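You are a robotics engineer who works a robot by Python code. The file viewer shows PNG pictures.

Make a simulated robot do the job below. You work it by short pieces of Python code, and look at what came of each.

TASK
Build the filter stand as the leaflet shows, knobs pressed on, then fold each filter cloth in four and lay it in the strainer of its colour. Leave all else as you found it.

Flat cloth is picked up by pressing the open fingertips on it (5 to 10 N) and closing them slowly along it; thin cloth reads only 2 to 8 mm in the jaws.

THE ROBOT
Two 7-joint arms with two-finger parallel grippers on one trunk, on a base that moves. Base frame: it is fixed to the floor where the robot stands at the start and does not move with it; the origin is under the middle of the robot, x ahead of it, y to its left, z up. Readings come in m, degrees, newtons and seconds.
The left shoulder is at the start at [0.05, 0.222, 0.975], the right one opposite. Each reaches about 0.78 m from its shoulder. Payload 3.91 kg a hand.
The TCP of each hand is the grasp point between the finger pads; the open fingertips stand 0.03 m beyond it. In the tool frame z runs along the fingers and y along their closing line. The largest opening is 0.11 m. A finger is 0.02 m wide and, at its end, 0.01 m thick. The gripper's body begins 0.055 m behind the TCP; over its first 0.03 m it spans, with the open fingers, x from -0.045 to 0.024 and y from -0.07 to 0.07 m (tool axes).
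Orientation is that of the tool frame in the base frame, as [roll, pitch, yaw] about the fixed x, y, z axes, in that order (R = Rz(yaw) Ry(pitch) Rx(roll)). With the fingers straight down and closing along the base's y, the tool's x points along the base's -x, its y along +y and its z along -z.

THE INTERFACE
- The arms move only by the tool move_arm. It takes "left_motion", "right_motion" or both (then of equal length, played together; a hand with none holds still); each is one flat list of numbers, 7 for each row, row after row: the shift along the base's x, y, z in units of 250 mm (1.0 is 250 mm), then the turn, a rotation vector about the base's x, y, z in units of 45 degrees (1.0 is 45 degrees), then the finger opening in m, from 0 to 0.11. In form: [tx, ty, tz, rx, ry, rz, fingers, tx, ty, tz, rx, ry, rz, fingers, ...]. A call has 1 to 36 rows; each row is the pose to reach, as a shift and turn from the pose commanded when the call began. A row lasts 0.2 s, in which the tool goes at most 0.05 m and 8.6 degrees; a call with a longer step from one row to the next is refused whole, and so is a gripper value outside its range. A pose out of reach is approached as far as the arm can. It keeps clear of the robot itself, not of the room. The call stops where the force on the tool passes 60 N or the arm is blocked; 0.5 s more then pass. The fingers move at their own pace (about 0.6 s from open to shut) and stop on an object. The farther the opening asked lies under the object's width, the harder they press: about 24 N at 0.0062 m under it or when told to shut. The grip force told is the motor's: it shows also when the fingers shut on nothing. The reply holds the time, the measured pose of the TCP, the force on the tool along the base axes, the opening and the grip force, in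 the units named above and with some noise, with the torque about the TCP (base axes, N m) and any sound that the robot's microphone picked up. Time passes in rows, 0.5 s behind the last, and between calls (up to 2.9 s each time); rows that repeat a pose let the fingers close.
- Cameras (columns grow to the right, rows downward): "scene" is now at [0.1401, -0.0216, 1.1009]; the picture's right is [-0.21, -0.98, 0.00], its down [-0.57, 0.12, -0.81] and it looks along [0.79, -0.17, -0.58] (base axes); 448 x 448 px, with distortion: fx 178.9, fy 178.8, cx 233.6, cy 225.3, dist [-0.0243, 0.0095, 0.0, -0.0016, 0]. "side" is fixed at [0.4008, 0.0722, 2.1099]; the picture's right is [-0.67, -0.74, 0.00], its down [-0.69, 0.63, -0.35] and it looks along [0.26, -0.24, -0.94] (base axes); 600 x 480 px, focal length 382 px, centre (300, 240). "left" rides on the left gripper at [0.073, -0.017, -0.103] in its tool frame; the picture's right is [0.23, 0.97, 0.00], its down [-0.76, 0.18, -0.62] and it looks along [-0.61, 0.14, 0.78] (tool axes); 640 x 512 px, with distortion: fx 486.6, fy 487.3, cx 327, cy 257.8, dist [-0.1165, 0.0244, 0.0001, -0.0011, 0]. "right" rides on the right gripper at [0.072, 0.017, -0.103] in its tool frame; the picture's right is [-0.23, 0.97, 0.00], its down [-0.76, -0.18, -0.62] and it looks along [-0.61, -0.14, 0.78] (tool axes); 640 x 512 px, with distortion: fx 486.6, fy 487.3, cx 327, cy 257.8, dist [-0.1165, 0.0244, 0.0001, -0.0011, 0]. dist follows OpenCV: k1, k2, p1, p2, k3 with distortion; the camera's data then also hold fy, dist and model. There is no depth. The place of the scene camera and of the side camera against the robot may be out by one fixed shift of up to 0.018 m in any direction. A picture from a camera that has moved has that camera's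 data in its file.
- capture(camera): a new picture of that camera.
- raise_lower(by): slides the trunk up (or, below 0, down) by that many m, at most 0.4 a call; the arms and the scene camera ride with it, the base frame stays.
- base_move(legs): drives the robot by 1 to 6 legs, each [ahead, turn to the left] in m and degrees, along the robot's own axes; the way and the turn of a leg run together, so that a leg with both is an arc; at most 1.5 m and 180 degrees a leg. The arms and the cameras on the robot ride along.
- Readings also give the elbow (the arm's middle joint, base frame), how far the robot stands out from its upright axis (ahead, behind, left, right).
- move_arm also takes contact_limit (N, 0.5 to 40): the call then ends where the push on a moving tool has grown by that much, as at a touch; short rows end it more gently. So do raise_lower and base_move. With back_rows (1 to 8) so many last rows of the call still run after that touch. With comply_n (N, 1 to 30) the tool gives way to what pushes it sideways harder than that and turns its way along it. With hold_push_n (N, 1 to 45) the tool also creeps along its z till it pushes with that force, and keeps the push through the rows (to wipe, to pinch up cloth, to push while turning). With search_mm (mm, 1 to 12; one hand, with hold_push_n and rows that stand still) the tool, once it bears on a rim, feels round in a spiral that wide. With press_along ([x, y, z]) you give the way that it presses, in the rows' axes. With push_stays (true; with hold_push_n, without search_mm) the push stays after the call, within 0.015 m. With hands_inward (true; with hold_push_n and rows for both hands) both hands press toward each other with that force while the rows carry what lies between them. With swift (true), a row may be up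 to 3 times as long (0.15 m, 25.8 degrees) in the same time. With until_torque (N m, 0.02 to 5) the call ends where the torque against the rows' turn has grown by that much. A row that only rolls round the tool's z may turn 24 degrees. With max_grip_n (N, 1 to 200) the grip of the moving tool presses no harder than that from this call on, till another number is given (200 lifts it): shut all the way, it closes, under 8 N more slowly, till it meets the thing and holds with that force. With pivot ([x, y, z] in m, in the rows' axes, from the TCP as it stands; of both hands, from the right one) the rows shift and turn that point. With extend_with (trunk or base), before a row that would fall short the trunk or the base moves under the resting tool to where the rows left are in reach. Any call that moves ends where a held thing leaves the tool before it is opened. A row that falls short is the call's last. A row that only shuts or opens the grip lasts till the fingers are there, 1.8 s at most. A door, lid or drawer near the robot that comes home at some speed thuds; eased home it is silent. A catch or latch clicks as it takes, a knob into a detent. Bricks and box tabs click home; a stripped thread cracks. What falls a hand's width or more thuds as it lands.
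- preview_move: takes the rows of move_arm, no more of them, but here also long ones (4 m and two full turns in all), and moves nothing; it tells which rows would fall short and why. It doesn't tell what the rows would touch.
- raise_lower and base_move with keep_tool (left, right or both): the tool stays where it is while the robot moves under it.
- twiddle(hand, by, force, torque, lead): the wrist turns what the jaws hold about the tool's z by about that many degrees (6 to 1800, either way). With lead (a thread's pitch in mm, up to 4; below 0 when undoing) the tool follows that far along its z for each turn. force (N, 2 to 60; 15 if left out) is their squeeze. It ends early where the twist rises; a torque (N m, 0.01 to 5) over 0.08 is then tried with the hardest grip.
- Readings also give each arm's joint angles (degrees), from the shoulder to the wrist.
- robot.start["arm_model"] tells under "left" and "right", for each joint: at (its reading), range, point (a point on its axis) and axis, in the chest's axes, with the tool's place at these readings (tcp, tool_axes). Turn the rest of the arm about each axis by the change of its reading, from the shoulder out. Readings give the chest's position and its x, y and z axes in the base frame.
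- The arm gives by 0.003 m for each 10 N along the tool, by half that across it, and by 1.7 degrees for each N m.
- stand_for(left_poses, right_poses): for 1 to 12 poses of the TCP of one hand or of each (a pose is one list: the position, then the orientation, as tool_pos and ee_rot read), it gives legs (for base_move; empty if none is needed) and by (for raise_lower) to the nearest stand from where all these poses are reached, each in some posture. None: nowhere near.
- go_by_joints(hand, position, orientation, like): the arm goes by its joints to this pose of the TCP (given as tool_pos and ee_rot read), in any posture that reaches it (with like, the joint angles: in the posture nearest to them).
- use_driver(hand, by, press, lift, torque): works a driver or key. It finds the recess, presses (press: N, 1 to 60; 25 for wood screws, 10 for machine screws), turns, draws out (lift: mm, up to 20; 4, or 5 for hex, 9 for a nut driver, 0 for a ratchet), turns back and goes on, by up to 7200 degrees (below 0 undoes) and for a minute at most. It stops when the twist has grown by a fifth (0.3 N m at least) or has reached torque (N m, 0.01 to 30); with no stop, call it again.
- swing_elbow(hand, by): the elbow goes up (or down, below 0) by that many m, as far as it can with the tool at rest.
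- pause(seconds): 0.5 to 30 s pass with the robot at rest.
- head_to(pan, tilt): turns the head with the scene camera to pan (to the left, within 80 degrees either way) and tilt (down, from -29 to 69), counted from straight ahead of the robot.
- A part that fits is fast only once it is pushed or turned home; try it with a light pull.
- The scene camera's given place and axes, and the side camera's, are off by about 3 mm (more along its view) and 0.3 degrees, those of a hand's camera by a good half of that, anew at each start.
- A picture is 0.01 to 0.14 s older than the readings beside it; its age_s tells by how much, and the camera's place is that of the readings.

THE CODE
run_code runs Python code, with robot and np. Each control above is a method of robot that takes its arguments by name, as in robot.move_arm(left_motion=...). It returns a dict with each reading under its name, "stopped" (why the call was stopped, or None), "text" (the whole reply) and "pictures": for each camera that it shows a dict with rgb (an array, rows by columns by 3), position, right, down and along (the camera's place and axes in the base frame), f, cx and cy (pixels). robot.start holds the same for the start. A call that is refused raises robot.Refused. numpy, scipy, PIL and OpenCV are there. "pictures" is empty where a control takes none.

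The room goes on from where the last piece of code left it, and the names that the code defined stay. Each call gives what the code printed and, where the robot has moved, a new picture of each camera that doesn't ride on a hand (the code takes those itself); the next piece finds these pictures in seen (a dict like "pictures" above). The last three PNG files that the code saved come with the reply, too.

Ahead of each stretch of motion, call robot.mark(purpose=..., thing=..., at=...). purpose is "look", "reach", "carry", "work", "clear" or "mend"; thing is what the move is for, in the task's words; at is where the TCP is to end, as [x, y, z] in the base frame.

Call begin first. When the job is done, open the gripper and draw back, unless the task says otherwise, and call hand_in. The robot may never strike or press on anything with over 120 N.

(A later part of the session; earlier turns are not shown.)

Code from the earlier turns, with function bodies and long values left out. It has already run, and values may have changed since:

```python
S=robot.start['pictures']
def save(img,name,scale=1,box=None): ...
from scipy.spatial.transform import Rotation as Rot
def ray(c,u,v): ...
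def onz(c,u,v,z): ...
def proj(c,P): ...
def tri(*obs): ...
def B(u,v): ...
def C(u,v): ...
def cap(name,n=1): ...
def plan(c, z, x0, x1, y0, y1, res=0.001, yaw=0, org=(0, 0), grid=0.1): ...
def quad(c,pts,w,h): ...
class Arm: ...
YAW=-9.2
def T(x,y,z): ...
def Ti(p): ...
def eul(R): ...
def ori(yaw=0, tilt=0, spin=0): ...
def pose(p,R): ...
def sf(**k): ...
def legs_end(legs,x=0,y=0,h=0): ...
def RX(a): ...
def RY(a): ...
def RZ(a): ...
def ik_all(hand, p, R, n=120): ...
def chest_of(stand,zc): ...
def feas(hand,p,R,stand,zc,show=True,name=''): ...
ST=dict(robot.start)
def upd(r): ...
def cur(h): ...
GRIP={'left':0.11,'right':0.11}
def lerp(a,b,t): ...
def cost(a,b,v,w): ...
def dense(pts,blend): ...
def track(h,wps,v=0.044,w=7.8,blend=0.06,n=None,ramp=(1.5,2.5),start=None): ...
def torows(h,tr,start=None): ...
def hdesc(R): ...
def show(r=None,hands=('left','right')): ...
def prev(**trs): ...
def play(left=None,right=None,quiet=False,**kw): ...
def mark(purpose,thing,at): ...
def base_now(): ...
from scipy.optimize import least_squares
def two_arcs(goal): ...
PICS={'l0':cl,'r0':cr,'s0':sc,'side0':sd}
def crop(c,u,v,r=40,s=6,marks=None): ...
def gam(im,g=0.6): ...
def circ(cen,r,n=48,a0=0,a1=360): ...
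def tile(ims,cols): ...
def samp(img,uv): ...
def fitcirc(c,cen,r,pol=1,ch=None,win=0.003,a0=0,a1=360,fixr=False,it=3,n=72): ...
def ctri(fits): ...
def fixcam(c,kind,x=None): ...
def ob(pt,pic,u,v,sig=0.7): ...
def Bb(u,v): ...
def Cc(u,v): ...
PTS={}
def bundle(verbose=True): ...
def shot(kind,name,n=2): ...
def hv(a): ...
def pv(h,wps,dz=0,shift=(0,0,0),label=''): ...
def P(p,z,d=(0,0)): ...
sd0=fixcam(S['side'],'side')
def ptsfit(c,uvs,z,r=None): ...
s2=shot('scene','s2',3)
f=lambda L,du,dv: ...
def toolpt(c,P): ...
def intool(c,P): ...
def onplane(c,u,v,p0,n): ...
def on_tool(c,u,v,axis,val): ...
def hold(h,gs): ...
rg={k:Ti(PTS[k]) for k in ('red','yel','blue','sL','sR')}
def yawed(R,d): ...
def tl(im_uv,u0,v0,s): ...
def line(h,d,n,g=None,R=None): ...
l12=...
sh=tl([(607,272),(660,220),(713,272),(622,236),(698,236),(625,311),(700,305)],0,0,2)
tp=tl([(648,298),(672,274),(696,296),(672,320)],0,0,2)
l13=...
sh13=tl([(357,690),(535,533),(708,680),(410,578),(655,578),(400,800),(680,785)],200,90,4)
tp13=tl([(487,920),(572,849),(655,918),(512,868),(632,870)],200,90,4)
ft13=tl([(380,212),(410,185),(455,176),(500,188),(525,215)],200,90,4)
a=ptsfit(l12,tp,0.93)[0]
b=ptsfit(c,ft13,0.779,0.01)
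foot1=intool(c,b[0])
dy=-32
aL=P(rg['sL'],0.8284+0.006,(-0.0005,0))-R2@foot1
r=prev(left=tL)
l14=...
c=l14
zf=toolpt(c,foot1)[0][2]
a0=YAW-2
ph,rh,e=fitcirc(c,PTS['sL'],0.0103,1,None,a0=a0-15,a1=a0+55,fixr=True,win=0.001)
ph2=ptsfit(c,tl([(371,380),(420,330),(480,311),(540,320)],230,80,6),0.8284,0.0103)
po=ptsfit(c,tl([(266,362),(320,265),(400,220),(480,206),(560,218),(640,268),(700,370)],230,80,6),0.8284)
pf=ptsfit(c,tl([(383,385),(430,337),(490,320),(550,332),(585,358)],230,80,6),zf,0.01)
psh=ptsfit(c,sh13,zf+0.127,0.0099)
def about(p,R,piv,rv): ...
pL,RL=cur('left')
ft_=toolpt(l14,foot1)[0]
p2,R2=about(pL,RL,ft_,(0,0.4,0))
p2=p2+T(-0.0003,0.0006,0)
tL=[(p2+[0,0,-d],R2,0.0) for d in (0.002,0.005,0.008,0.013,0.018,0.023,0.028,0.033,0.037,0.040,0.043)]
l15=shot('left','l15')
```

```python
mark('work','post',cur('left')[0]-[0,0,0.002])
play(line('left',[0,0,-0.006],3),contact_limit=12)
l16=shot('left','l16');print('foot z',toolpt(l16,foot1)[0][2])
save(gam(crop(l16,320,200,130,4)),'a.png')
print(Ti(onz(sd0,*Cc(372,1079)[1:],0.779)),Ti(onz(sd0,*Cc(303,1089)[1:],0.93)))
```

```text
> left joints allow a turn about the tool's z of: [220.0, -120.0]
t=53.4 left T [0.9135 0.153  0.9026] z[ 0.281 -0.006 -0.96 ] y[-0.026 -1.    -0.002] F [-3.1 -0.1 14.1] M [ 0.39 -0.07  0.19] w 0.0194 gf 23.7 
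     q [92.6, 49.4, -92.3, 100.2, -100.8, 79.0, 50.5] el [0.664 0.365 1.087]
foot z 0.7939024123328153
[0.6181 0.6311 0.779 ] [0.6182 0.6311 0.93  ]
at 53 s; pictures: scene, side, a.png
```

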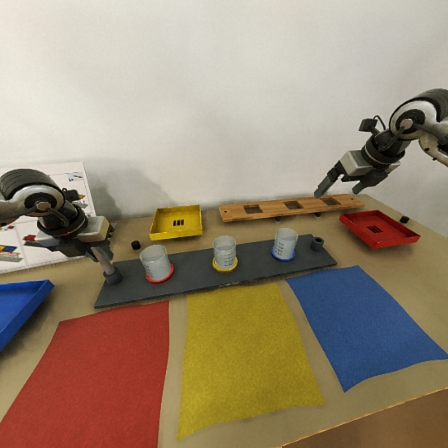

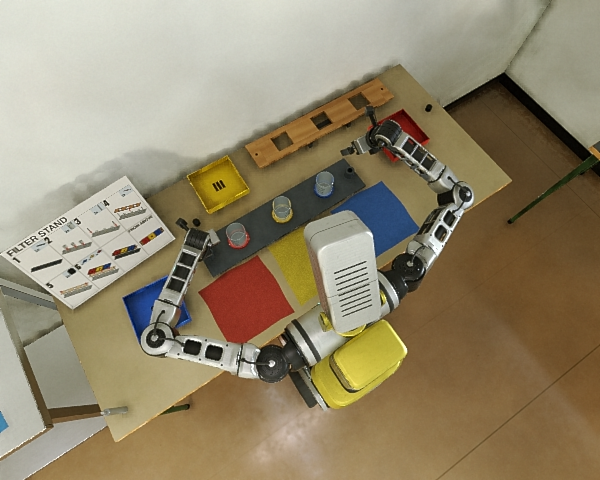

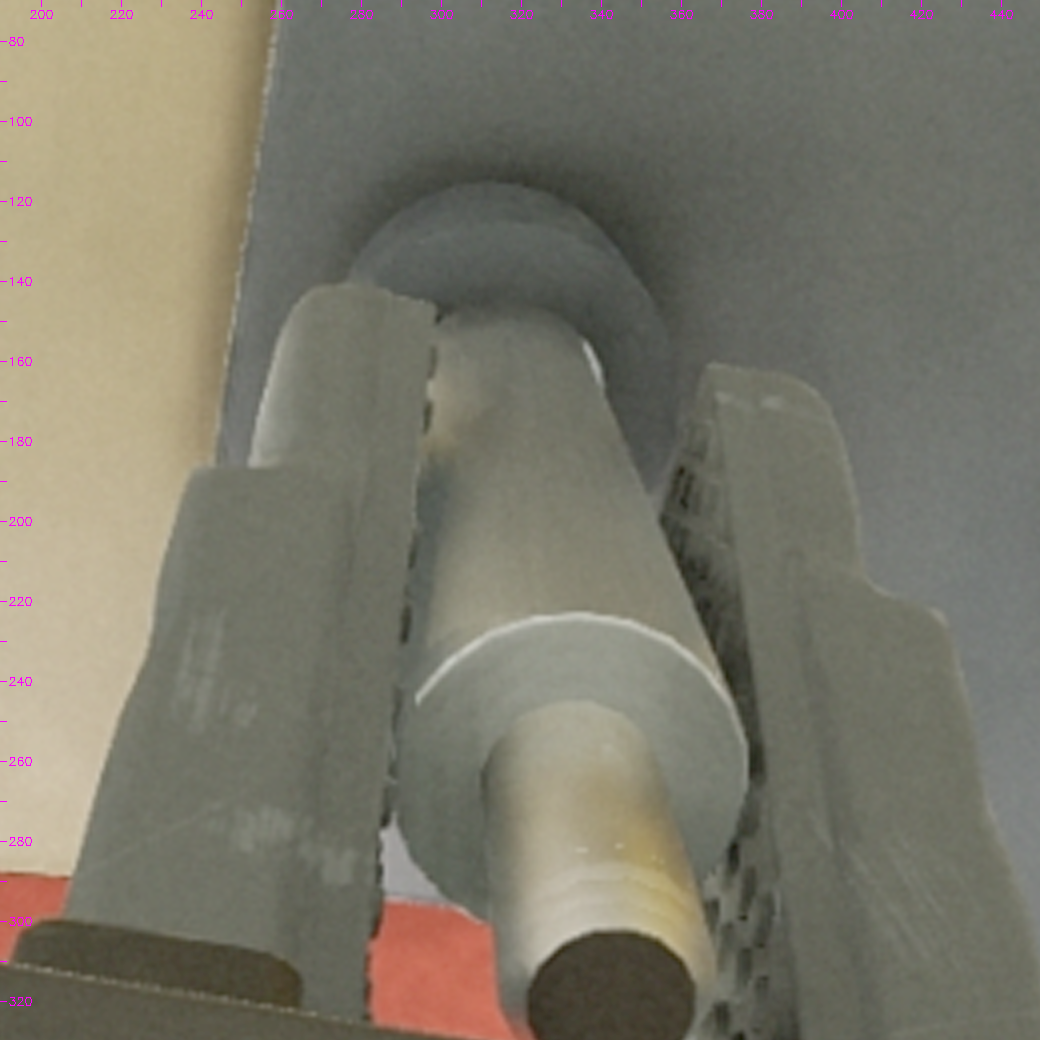

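```python
OFF={'left':np.zeros(3),'right':np.zeros(3)}
_torows=torows
def torows(h,tr,start=None):
    if start is None:
        p,R=cur(h);start=(p+OFF[h],R)
    return _torows(h,tr,start)
_play=play
def play(left=None,right=None,**kw):
    r=_play(left,right,**kw)
    if left is not None: OFF['left']=np.zeros(3)
    if right is not None: OFF['right']=np.zeros(3)
    return r
OFF['left']=np.array([0,0,-0.005])
pL,RL=cur('left');p2=np.array([0.618,0.631]);RP2=ori(65,16,180)
pre=P(p2,0.975,-0.015*hv(65))
GRIP['left']=0.045
tL=[(pL,RL,0.045)]+track('left',[(pL+T(-0.035,0,0.085),RL),(T(0.72,0.45,1.0),ori(38,16,180),0.05),(pre,RP2,0.05)],blend=[0.04,0.15])
r=prev(left=tL)
if 'fall short' not in r['text']:
    mark('reach','second post',pre)
    play(tL)
    l17=shot('left','l17');c=l17
    a=fitcirc(c,P(p2,0.906),0.01,0,win=0.003);b=fitcirc(c,P(Ti(a[0]),0.931),0.0038,0,win=0.0008);print(Ti(a[0]),a[1:],Ti(b[0]),b[1:])
    save(crop(c,328,140,70,7,np.vstack([proj(c,circ(a[0],a[1],24)),proj(c,circ(b[0],b[1],12)),proj(c,circ(P(Ti(a[0]),0.779),0.01,24))])),'a.png')
```

```text
PREVIEW {'left': 18} every row is in reach
  > left joints allow a turn about the tool's z of: [210.0, -140.0]
t=57.3 left T [0.6115 0.6185 0.9718] z[ 0.119  0.239 -0.964] y[ 0.905 -0.424  0.007] F [ 1.4 -2.3  0. ] M [ 0.31  0.17 -0.09] w 0.0506 gf 0.1 
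     q [105.9, 113.6, -83.1, 88.3, -106.6, 98.4, 35.5] el [0.357 0.433 1.053]
[0.6166 0.6296 0.906 ] (np.float64(0.009728698981550583), np.float64(0.00037565432678473144)) [0.6176 0.6291 0.931 ] (np.float64(0.003980557206882707), np.float64(0.00018839483005300982))
at 57 s; pictures: scene, side, a.png
```

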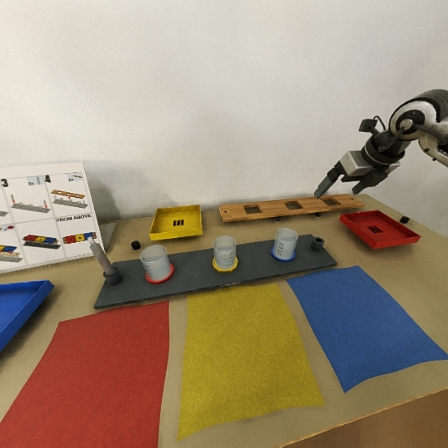

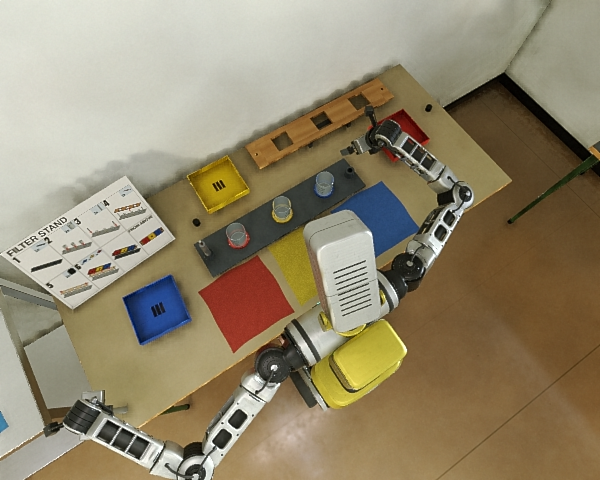

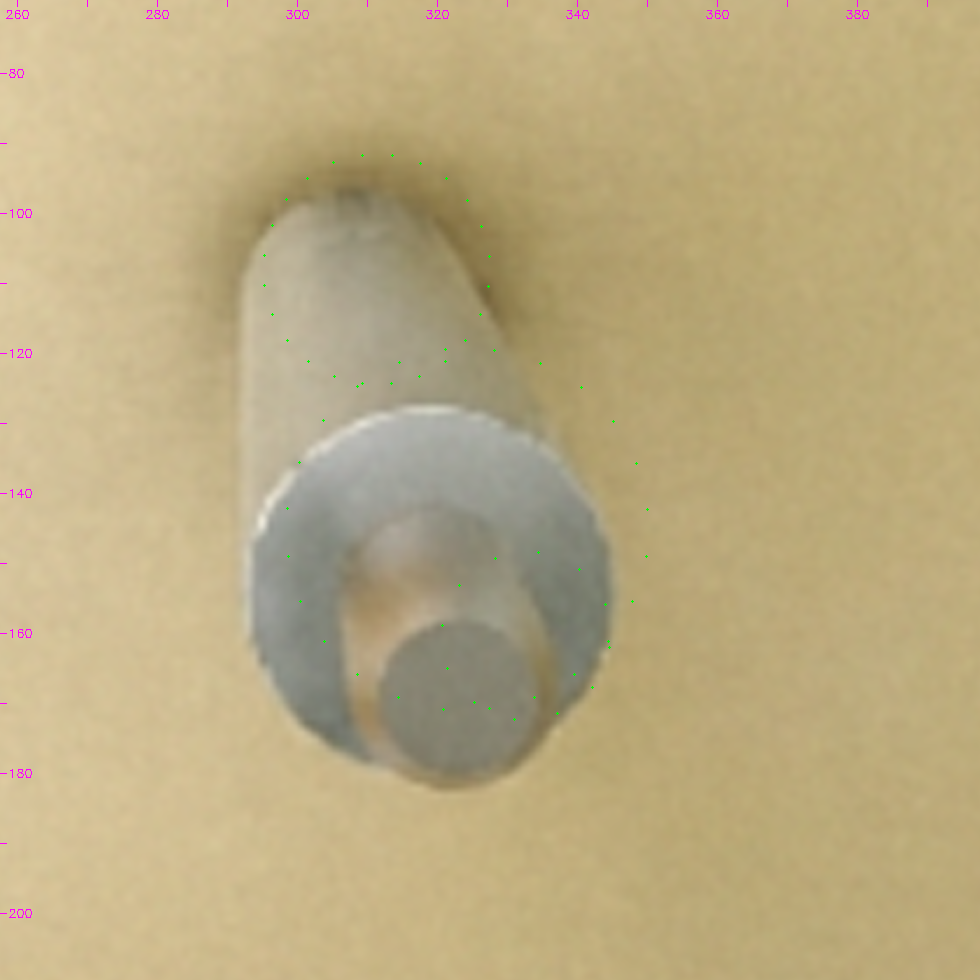

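```python
c=l17
a=ptsfit(c,tl([(250,590),(430,405),(613,585),(300,460),(560,460),(300,725)],258,70,7),0.906);b=ptsfit(c,tl([(379,695),(459,619),(538,695),(459,773)],258,70,7),0.931);d=ptsfit(c,tl([(242,290),(275,220),(350,188),(420,205)],258,70,7),0.779,0.01)
for x in (a,b,d): print(Ti(x[0]),x[1:])
p2=Ti((a[0]+b[0])/2);g=P(p2,0.888)
tL=track('left',[(P(p2,0.945),RP2,0.045),(g,RP2,0.036)],v=0.03,blend=0.02)
tL+=[(g,RP2,x) for x in (0.029,0.025,0.022,0.019,0.015)]
r=prev(left=tL)
if 'fall short' not in r['text'] and np.linalg.norm((a[0]-d[0])[:2])<0.002:
    mark('reach','second post',g)
    play(tL,max_grip_n=7.5)
    l18=shot('left','l18')
    save(crop(l18,330,220,130,4),'a.png')
```

```text
[0.6139 0.6269 0.906 ] (np.float64(0.009954699451817789), np.float64(0.00022596957521733851))
[0.6139 0.627  0.931 ] (np.float64(0.0037214957646222726), np.float64(3.360210209393203e-05))
[0.6141 0.6274 0.779 ] (0.01, np.float64(0.000155262008931914))
PREVIEW {'left': 10} every row is in reach
  > left joints allow a turn about the tool's z of: [210.0, -140.0]
t=60.3 left T [0.6148 0.6264 0.8879] z[ 0.113  0.253 -0.961] y[ 0.905 -0.424 -0.005] F [ 0.3 -1.4 -0.2] M [ 0.07 -0.11  0.  ] w 0.0198 gf 6.8 
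     q [106.5, 116.0, -98.8, 88.3, -107.3, 83.2, 37.4] el [0.348 0.428 1.044]
at 60 s; pictures: scene, side, a.png
```

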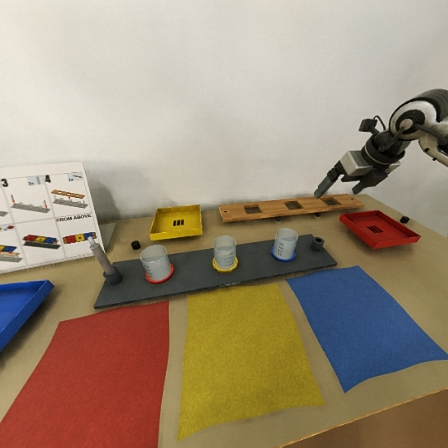

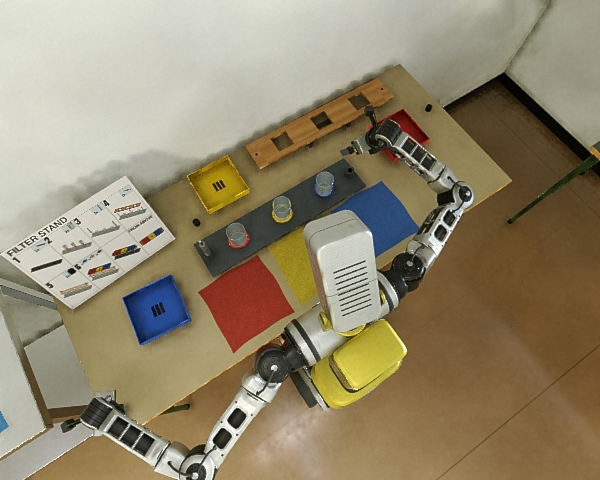

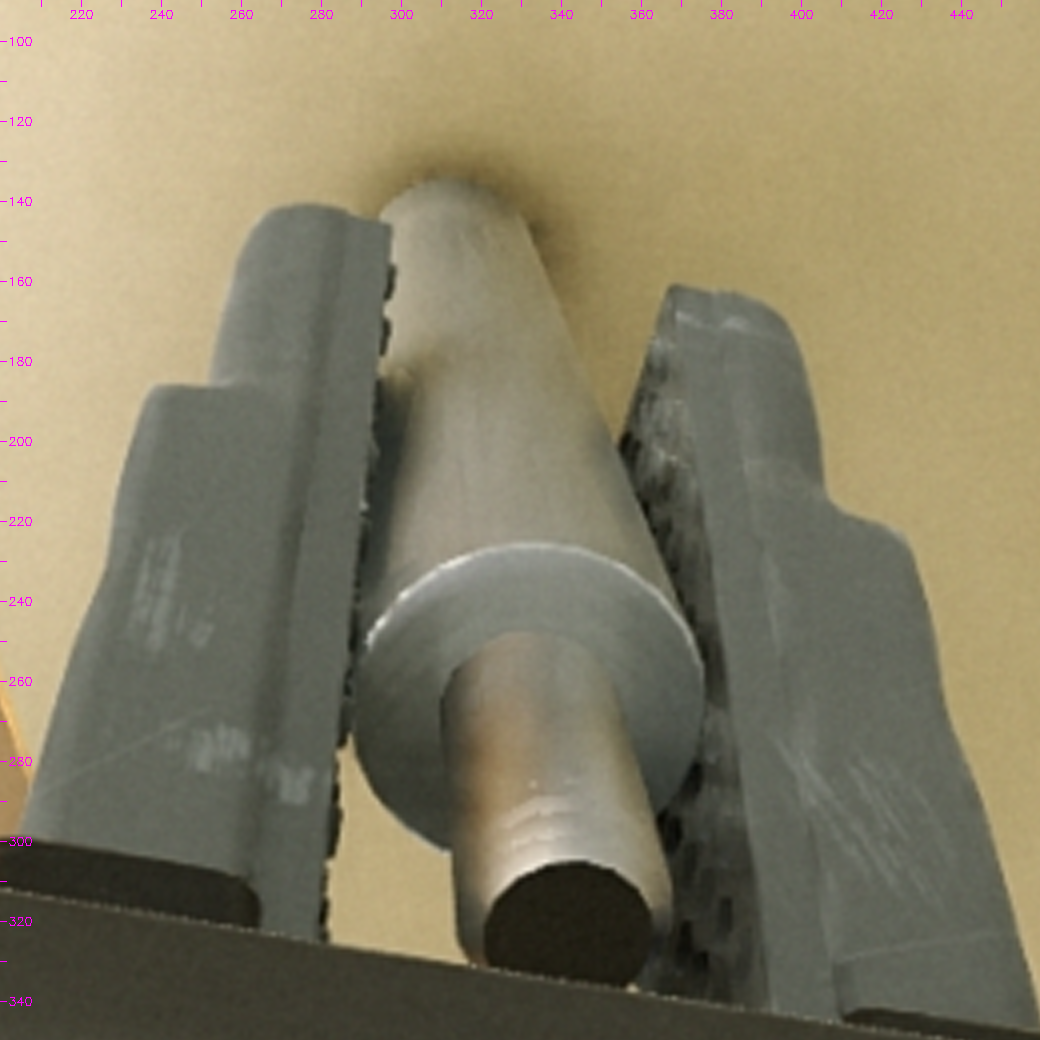

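```python
c=l18;b=ptsfit(c,tl([(381,214),(410,187),(455,178),(500,191),(524,217)],200,90,4),0.779,0.01);foot2=intool(c,b[0]);print(Ti(b[0]),b[1:],foot2)
s18=shot('scene','s18',4);sd18=shot('side','sd18',4)
pR,RR=cur('right')
M=proj(s18,pR+np.array([[x,0,z] for x in (0,-0.045,-0.07) for z in (0.03,0,-0.055,-0.085,-0.12,-0.15,-0.19)])@RR.T)
save(gam(crop(s18,380,150,70,8,M)),'a.png')
s2=fixcam(s2,'scene');sd0=fixcam(S['side'],'side')
save(np.vstack([plan(sd0,0.813,1.08,1.28,-0.9,-0.1,0.0005,yaw=YAW,grid=0.05),plan(s2,0.813,1.08,1.28,-0.9,-0.1,0.0005,yaw=YAW,grid=0.05),plan(sd0,0.837,0.82,1.08,-1.0,-0.2,0.0005,yaw=YAW,grid=0.05)]),'b.png')
```

```text
[0.6139 0.6273 0.779 ] (0.01, np.float64(0.00011278667734288331)) [-0.0298 -0.0006  0.1047]
at 60 s; pictures: a.png, b.png
```

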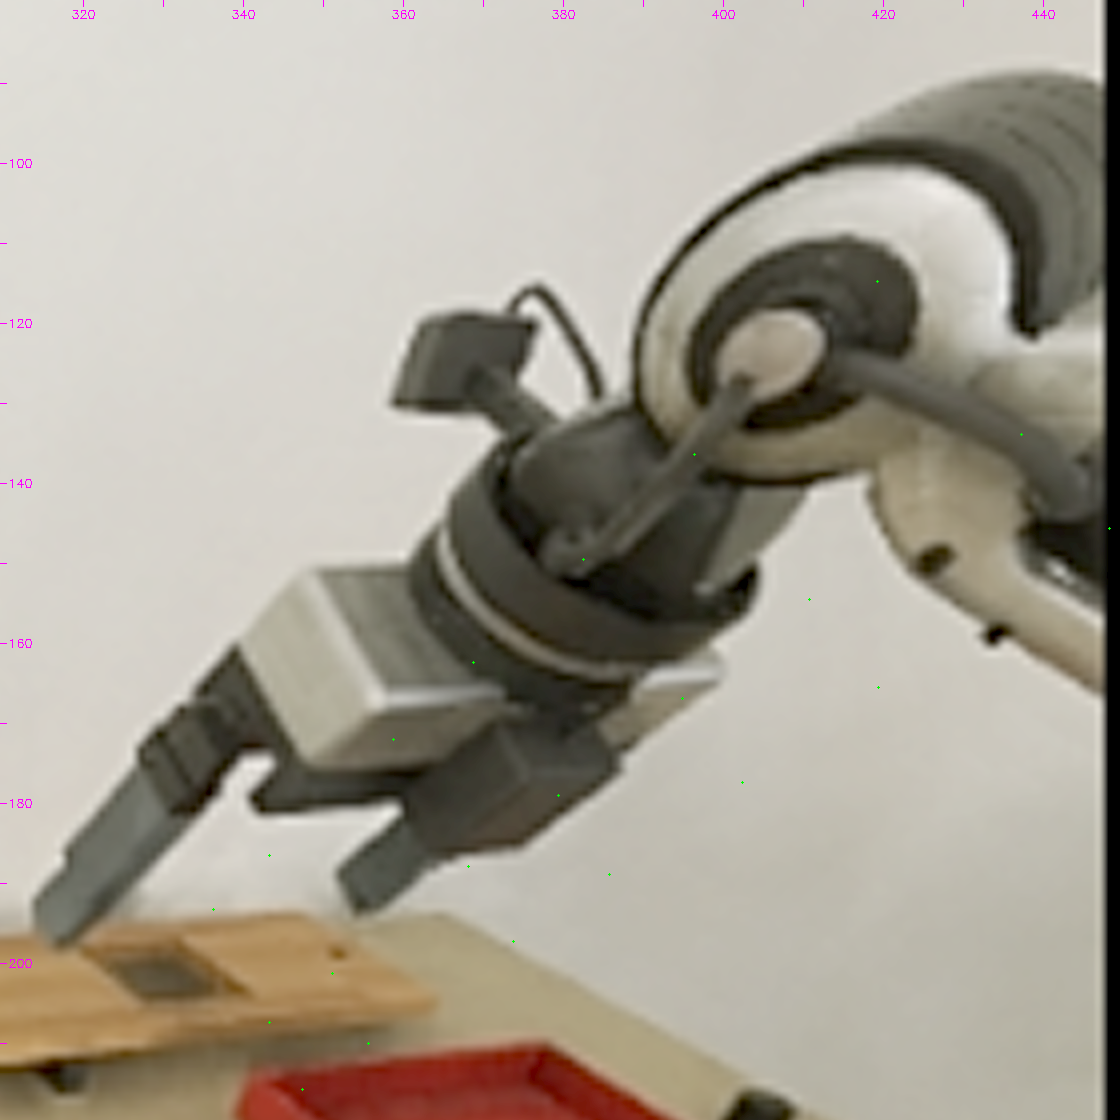

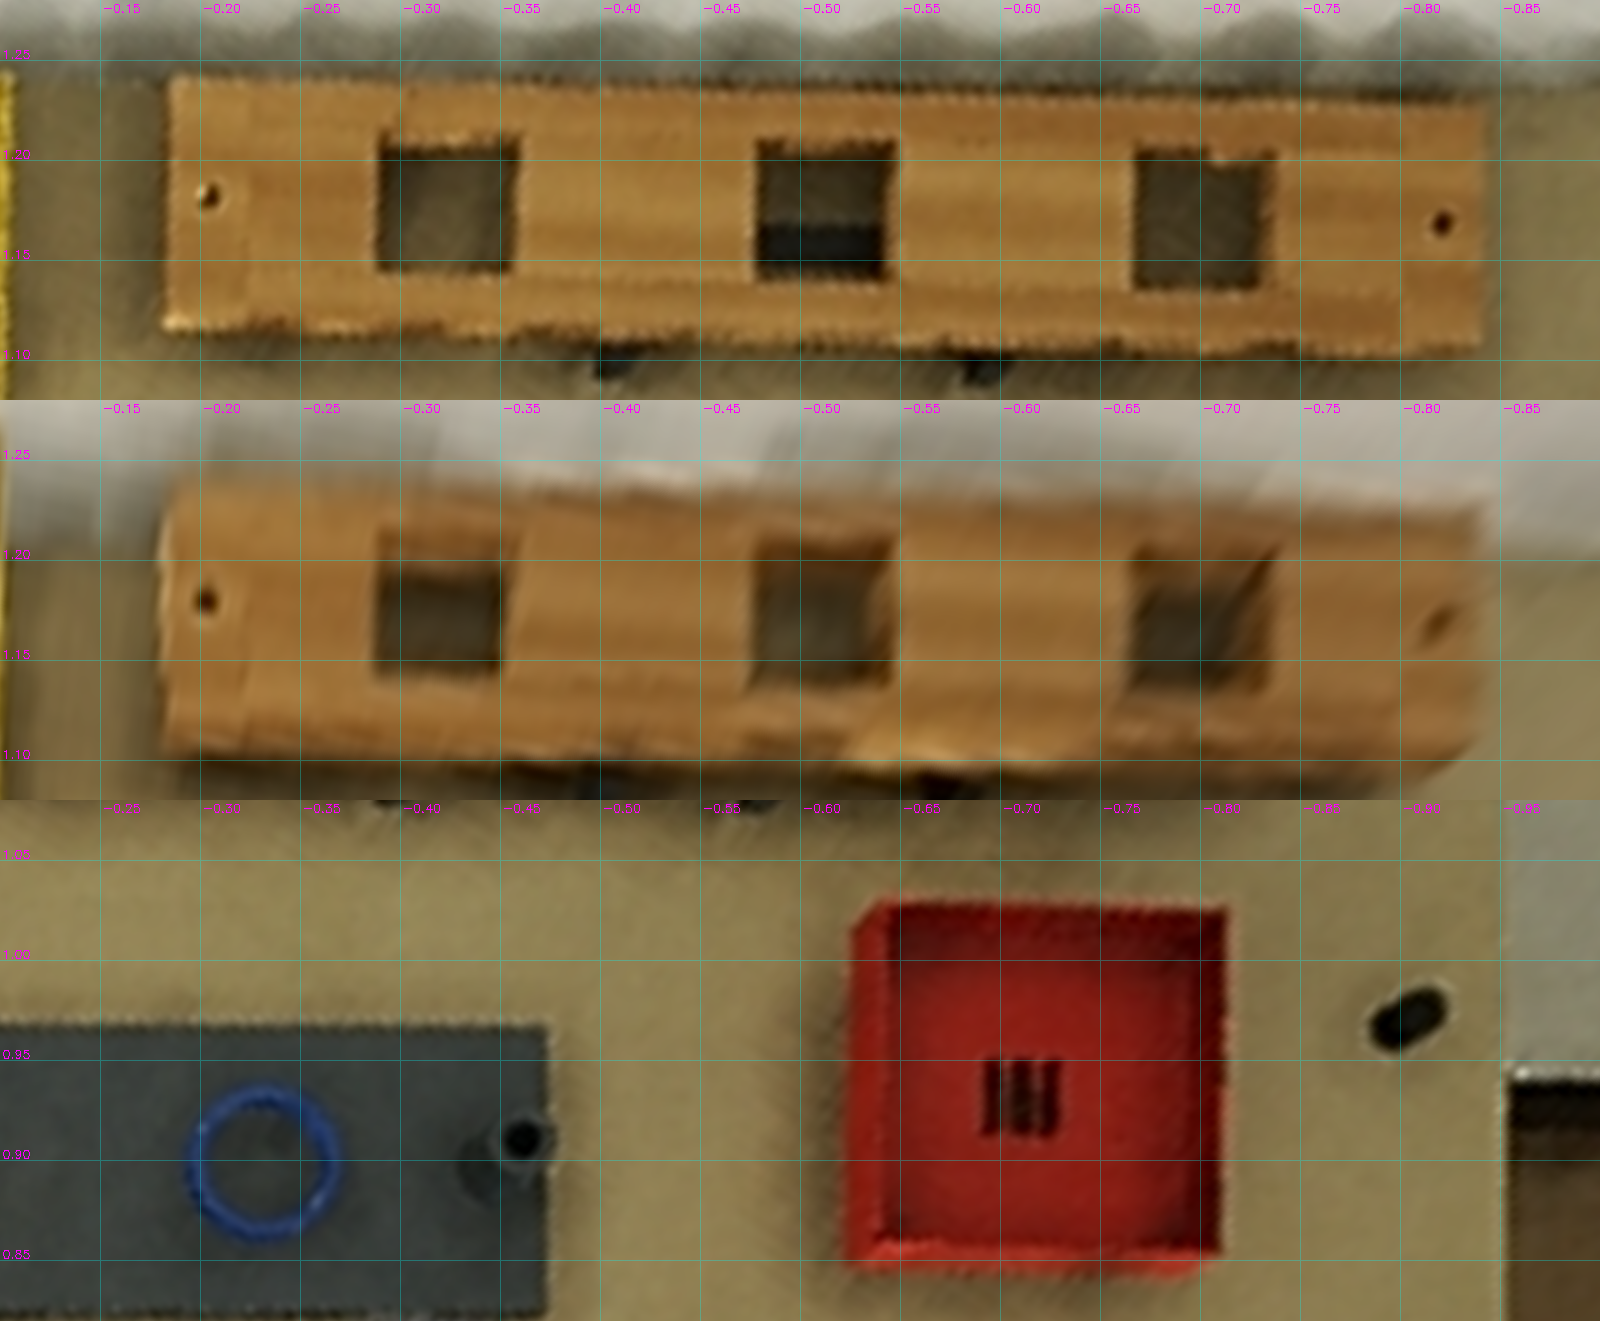

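```python
pL,RL=cur('left');RLgrasp=RL.copy()
GRIP['left']=0.0
tL=[(pL,RL,0.0)]+track('left',[(pL+[0,0,0.07],RL),(T(0.74,0.25,1.0),yawed(RL,-55)),(T(0.85,-0.06,1.01),yawed(RL,-88))],blend=[0.05,0.2])
r=prev(left=tL)
b0=base_now();print(b0)
def f3(z):
    e=legs_end([[z[0],0],[0,-80-b0[2]],[z[1],0],[0.26,80]],*b0);return [e[0]-0.395,e[1]+0.47]
z=least_squares(f3,[-0.2,0.2]).x;legs=[[float(z[0]),0],[0,float(-80-b0[2])],[float(z[1]),0],[0.26,80]];print(legs)
if 'fall short' not in r['text']:
    mark('carry','second post',T(0.914,-0.465,0.943))
    play(tL,max_grip_n=200)
    r=upd(robot.base_move(legs=legs));show(r);print(base_now(),Ti(ST['chest position']))
    l19=shot('left','l19');r19=shot('right','r19');s19=shot('scene','s19',3)
    save(np.hstack([l19['rgb'],r19['rgb']]),'a.png',1.25);save(s19,'b.png',3)
```

```text
PREVIEW {'left': 21} every row is in reach
(np.float64(0.4053804766494672), np.float64(-0.06796152699469579), -0.20000000000000107)
[[-0.2376682575380582, 0], [0, -79.8], [0.25283316023884267, 0], [0.26, 80]]
  > left joints allow a turn about the tool's z of: [220.0, -120.0]
t=64.9 left T [ 0.8497 -0.0603  1.0099] z[ 0.255 -0.108 -0.961] y[-0.395 -0.919 -0.002] F [ 1.  -2.   0.5] M [0.23 0.13 0.01] w 0.0194 gf 24.1 
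     q [104.7, 20.5, -85.8, 98.7, -88.3, 88.1, 55.9] el [0.732 0.237 1.152]
  > cut short: leg 4
t=75.1 left T [ 0.8399 -0.4595  1.0094] z[ 0.258 -0.106 -0.96 ] y[-0.39  -0.921 -0.003] F [ 0.4 -1.  -0.3] M [0.15 0.12 0.15] w 0.0194 gf 23.9 
     q [104.7, 20.4, -85.9, 98.7, -88.5, 88.1, 55.9] el [ 0.72  -0.163  1.152]
t=75.1 right T [ 0.8906 -0.8689  1.0193] z[ 0.505 -0.001 -0.863] y[ 0.006 -1.     0.005] F [ 0.6 -2.   0.6] M [ 0.22 -0.    0.15] w 0.1096 gf 0.0 
     q [78.9, 72.7, -56.2, 100.5, -102.5, 86.1, 24.5] el [ 0.55  -0.971  1.069]
(np.float64(0.39429532882646895), np.float64(-0.471119956768578), 0.29999999999999893) [ 0.3946 -0.471   1.0782]
at 75 s; pictures: scene, side, a.png, b.png
```

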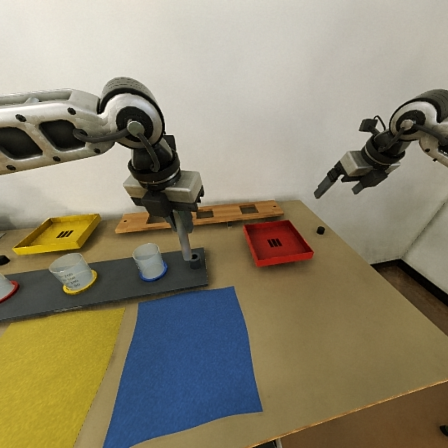

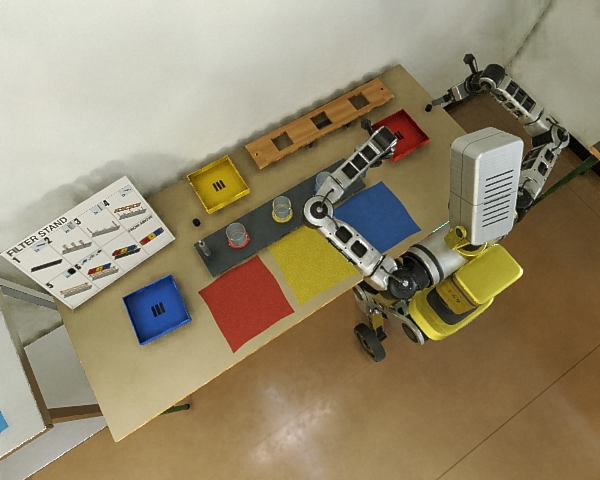

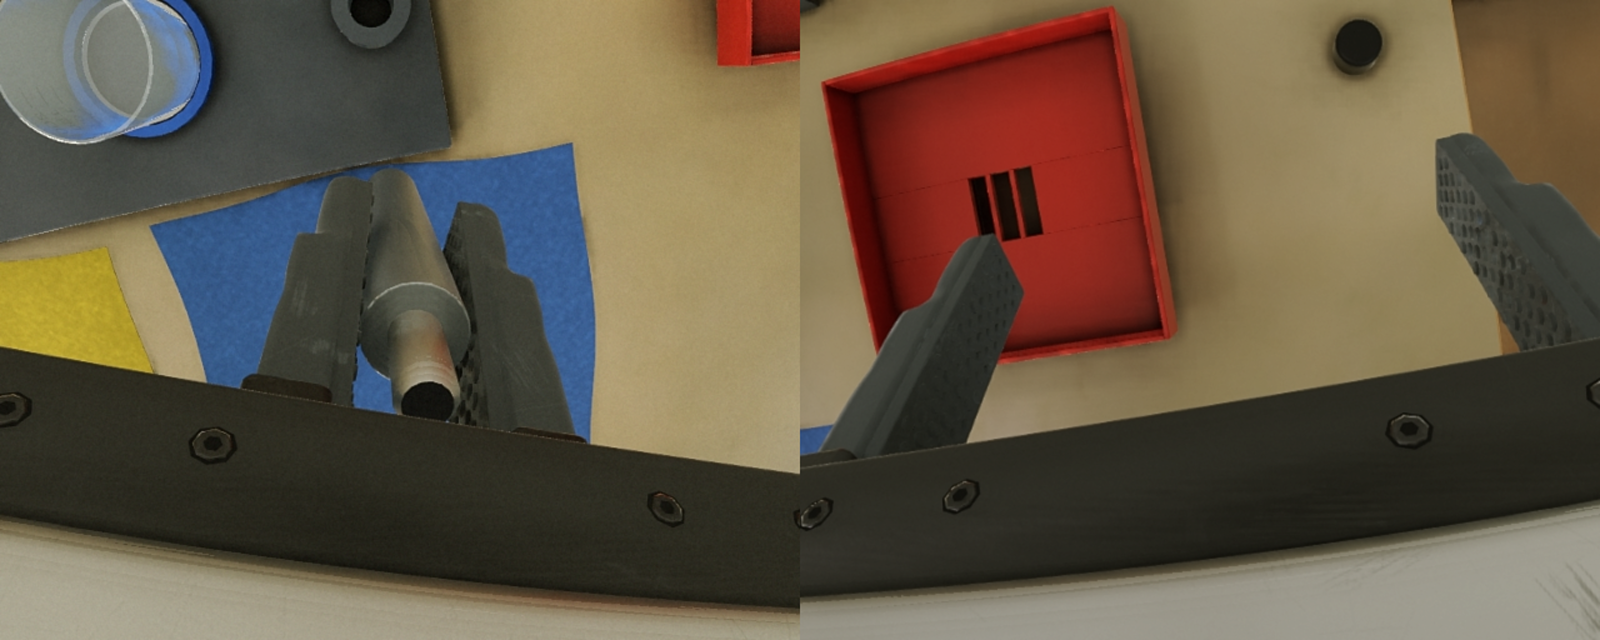

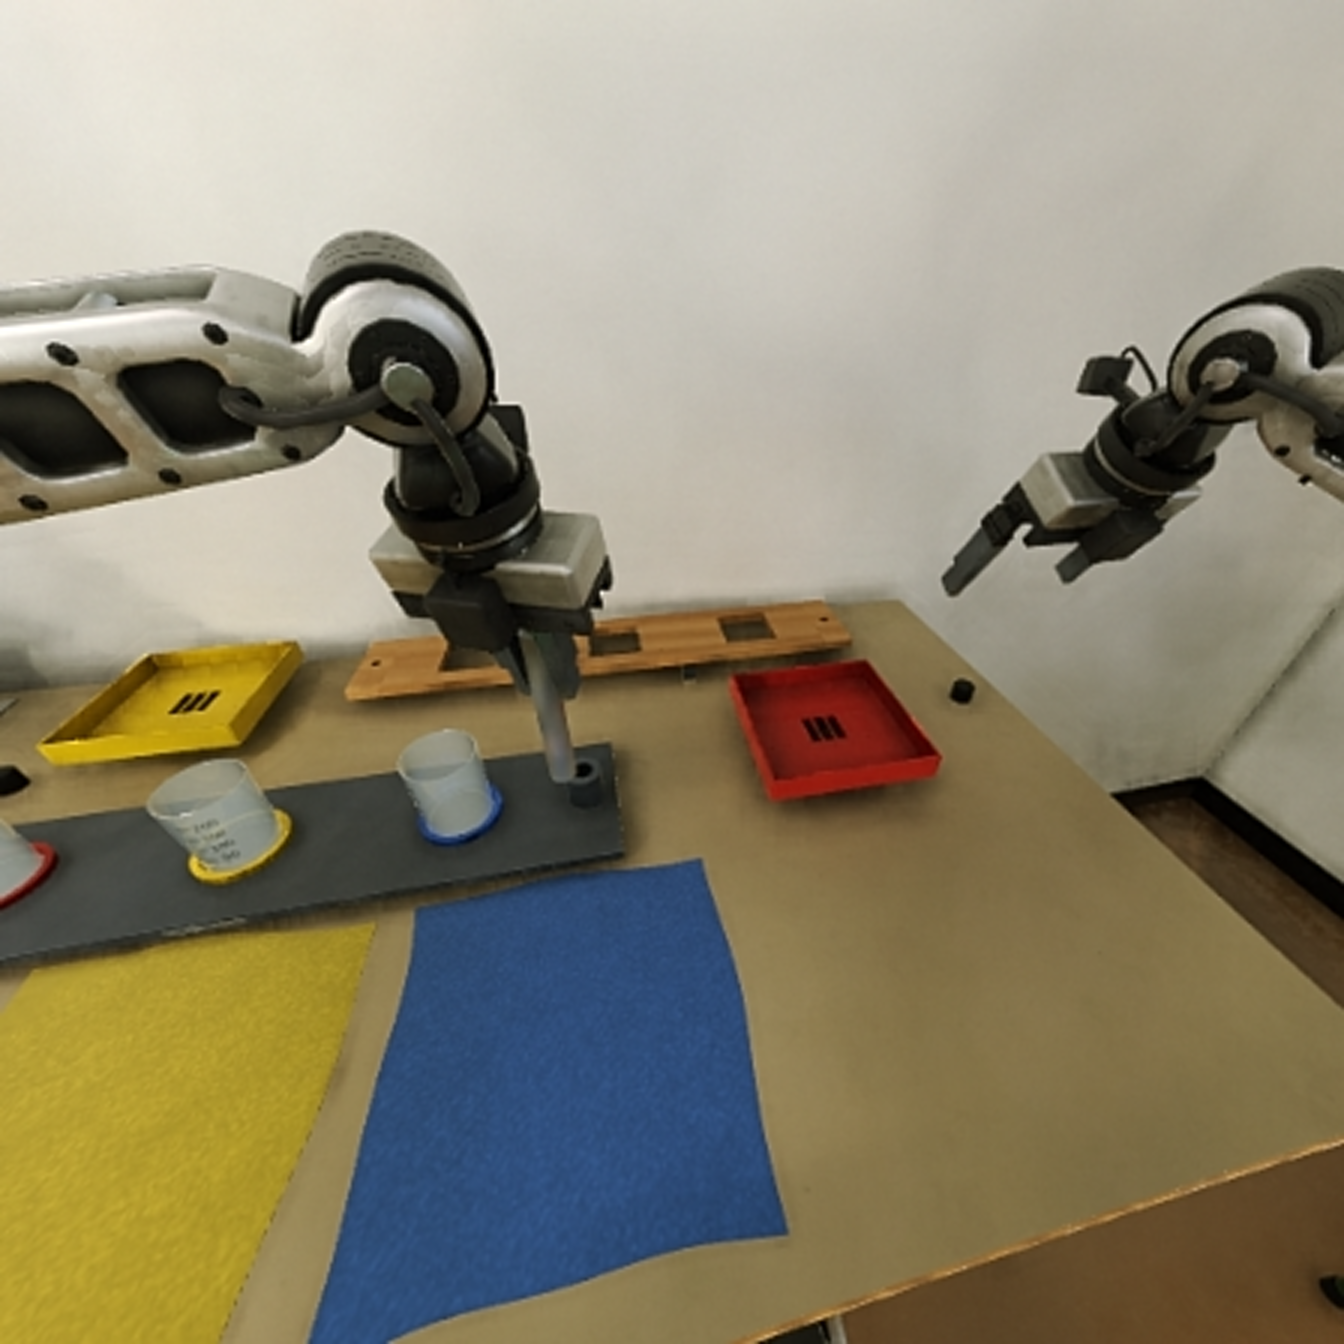

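```python
print(r['text']);print({k:v for k,v in r.items() if k not in ST or k=='stopped' or 'cut' in k})
p,rr,e=fitcirc(l19,PTS['sR'],0.0103,1,None,a0=100,a1=260);print(Ti(p),rr,e)
p,rr,e=fitcirc(l19,PTS['blue'],0.038,-1,(-1,0,1),a0=-180,a1=-60);print(Ti(p),rr,e)
for n,pic,u,v in [('blu FL','l19',120,180.5),('blu FR','l19',458,114),('yel FR','l19',86,198)]: print(n,Ti(onz(PICS[pic],u,v,0.7795)),Ti(PTS[n]))
sd19=shot('side','sd19',3);save(sd19,'a.png',5,(320,120,580,380))
```

```text
t: 75.1
left_tool_pos: [0.7556, -0.5879, 1.0094]
left_ee_rot: [-179.8, -16.2, -32.2]
left_force: [0.2, -1.0, -0.3]
left_moment: [0.17, 0.09, 0.15]
left_gripper_width: 0.0194
left_finger_force: 23.9
left_joint angles: [104.7, 20.4, -85.9, 98.7, -88.5, 88.1, 55.9]
left_elbow: [0.685, -0.276, 1.152]
right_tool_pos: [0.7402, -1.0001, 1.0193]
right_ee_rot: [179.7, -30.3, -8.7]
right_force: [0.3, -2.1, 0.6]
right_moment: [0.22, -0.04, 0.15]
right_gripper_width: 0.1096
right_finger_force: 0.0
right_joint angles: [78.9, 72.7, -56.2, 100.5, -102.5, 86.1, 24.5]
right_elbow: [0.388, -1.047, 1.069]
trunk travel left (down, up): [-0.32, 0.162]
robot x, y, heading: [0.3139, -0.5281, -8.9]
stands out: [0.52, 0.29, 0.36, 0.57]
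chest position: [0.3142, -0.528, 1.0782]
chest axes: [[0.9876, -0.1572, -0.0001], [0.1572, 0.9876, 0.0], [0.0001, 0.0, 1.0]]
head pan, tilt: [-12.2, 35.6]
cut short: leg 4
{'stopped': None, 'cut short': 'leg 4'}
[ 0.913  -0.4662  0.8284] 0.010212837671468765 5.320830821676538e-05
[ 0.9129 -0.3469  0.8004] 0.037829851161046535 0.00011949553929581705
blu FL [ 0.8269 -0.3181  0.7795] [ 0.8279 -0.3169  0.7795]
blu FR [ 0.8266 -0.5661  0.7795] [ 0.8264 -0.5636  0.7794]
yel FR [ 0.8197 -0.2889  0.7795] [ 0.8208 -0.2871  0.7795]
at 75 s; pictures: a.png
```

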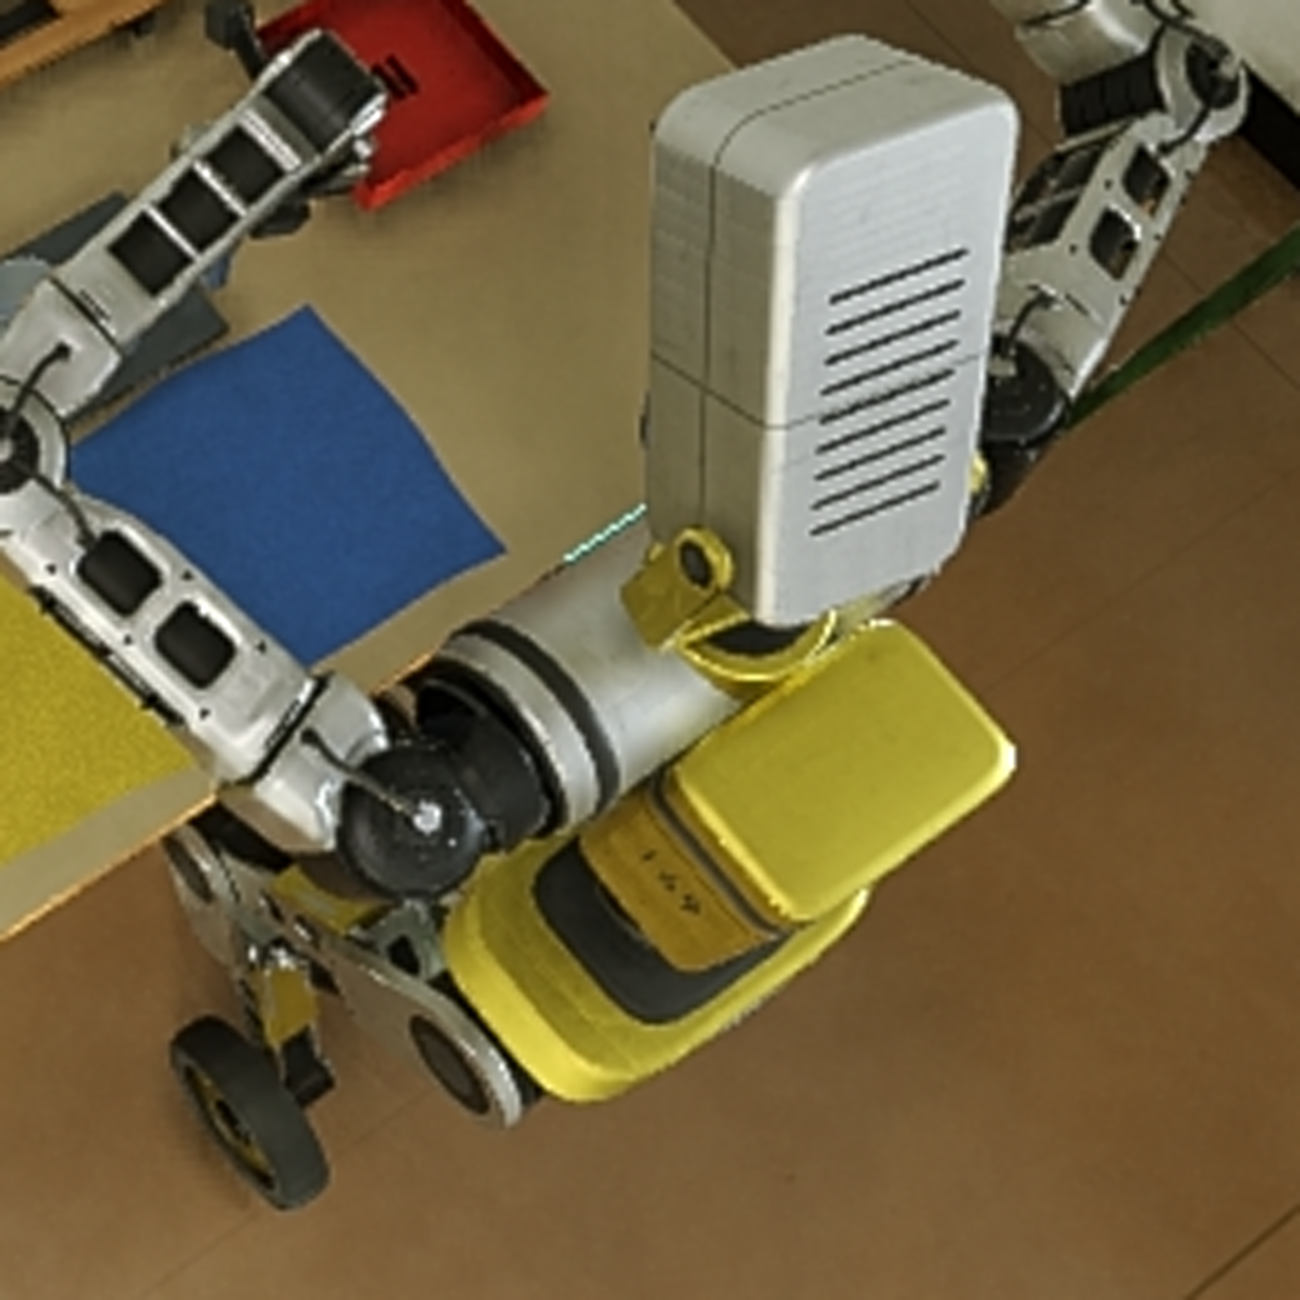

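```python
pL,RL=cur('left');R2=yawed(RLgrasp,-88)
sR=T(0.913,-0.4662,0.8284)
aL=sR+[0,0,0.006]-R2@foot2
tL=track('left',[(aL+[0,0,0.035],R2),(aL,R2)],blend=0.025,v=0.035)
r=prev(left=tL)
if 'fall short' not in r['text']:
    mark('carry','second post',aL)
    play(tL)
    l20=shot('left','l20');c=l20
    save(gam(crop(l20,320,170,90,6,np.vstack([proj(c,circ(sR,0.018)),proj(c,circ(toolpt(c,foot2)[0],0.01,24))]))),'a.png')
```

```text
PREVIEW {'left': 6} every row is in reach
  > left joints allow a turn about the tool's z of: [210.0, -130.0]
t=76.7 left T [ 0.9123 -0.4674  0.9433] z[ 0.258 -0.106 -0.96 ] y[-0.39  -0.921 -0.003] F [-1.8  0.2  0.1] M [ 0.02 -0.17  0.09] w 0.0194 gf 24.5 
     q [96.9, 15.1, -90.6, 82.6, -95.1, 80.7, 45.1] el [ 0.734 -0.189  1.113]
at 77 s; pictures: scene, side, a.png
```

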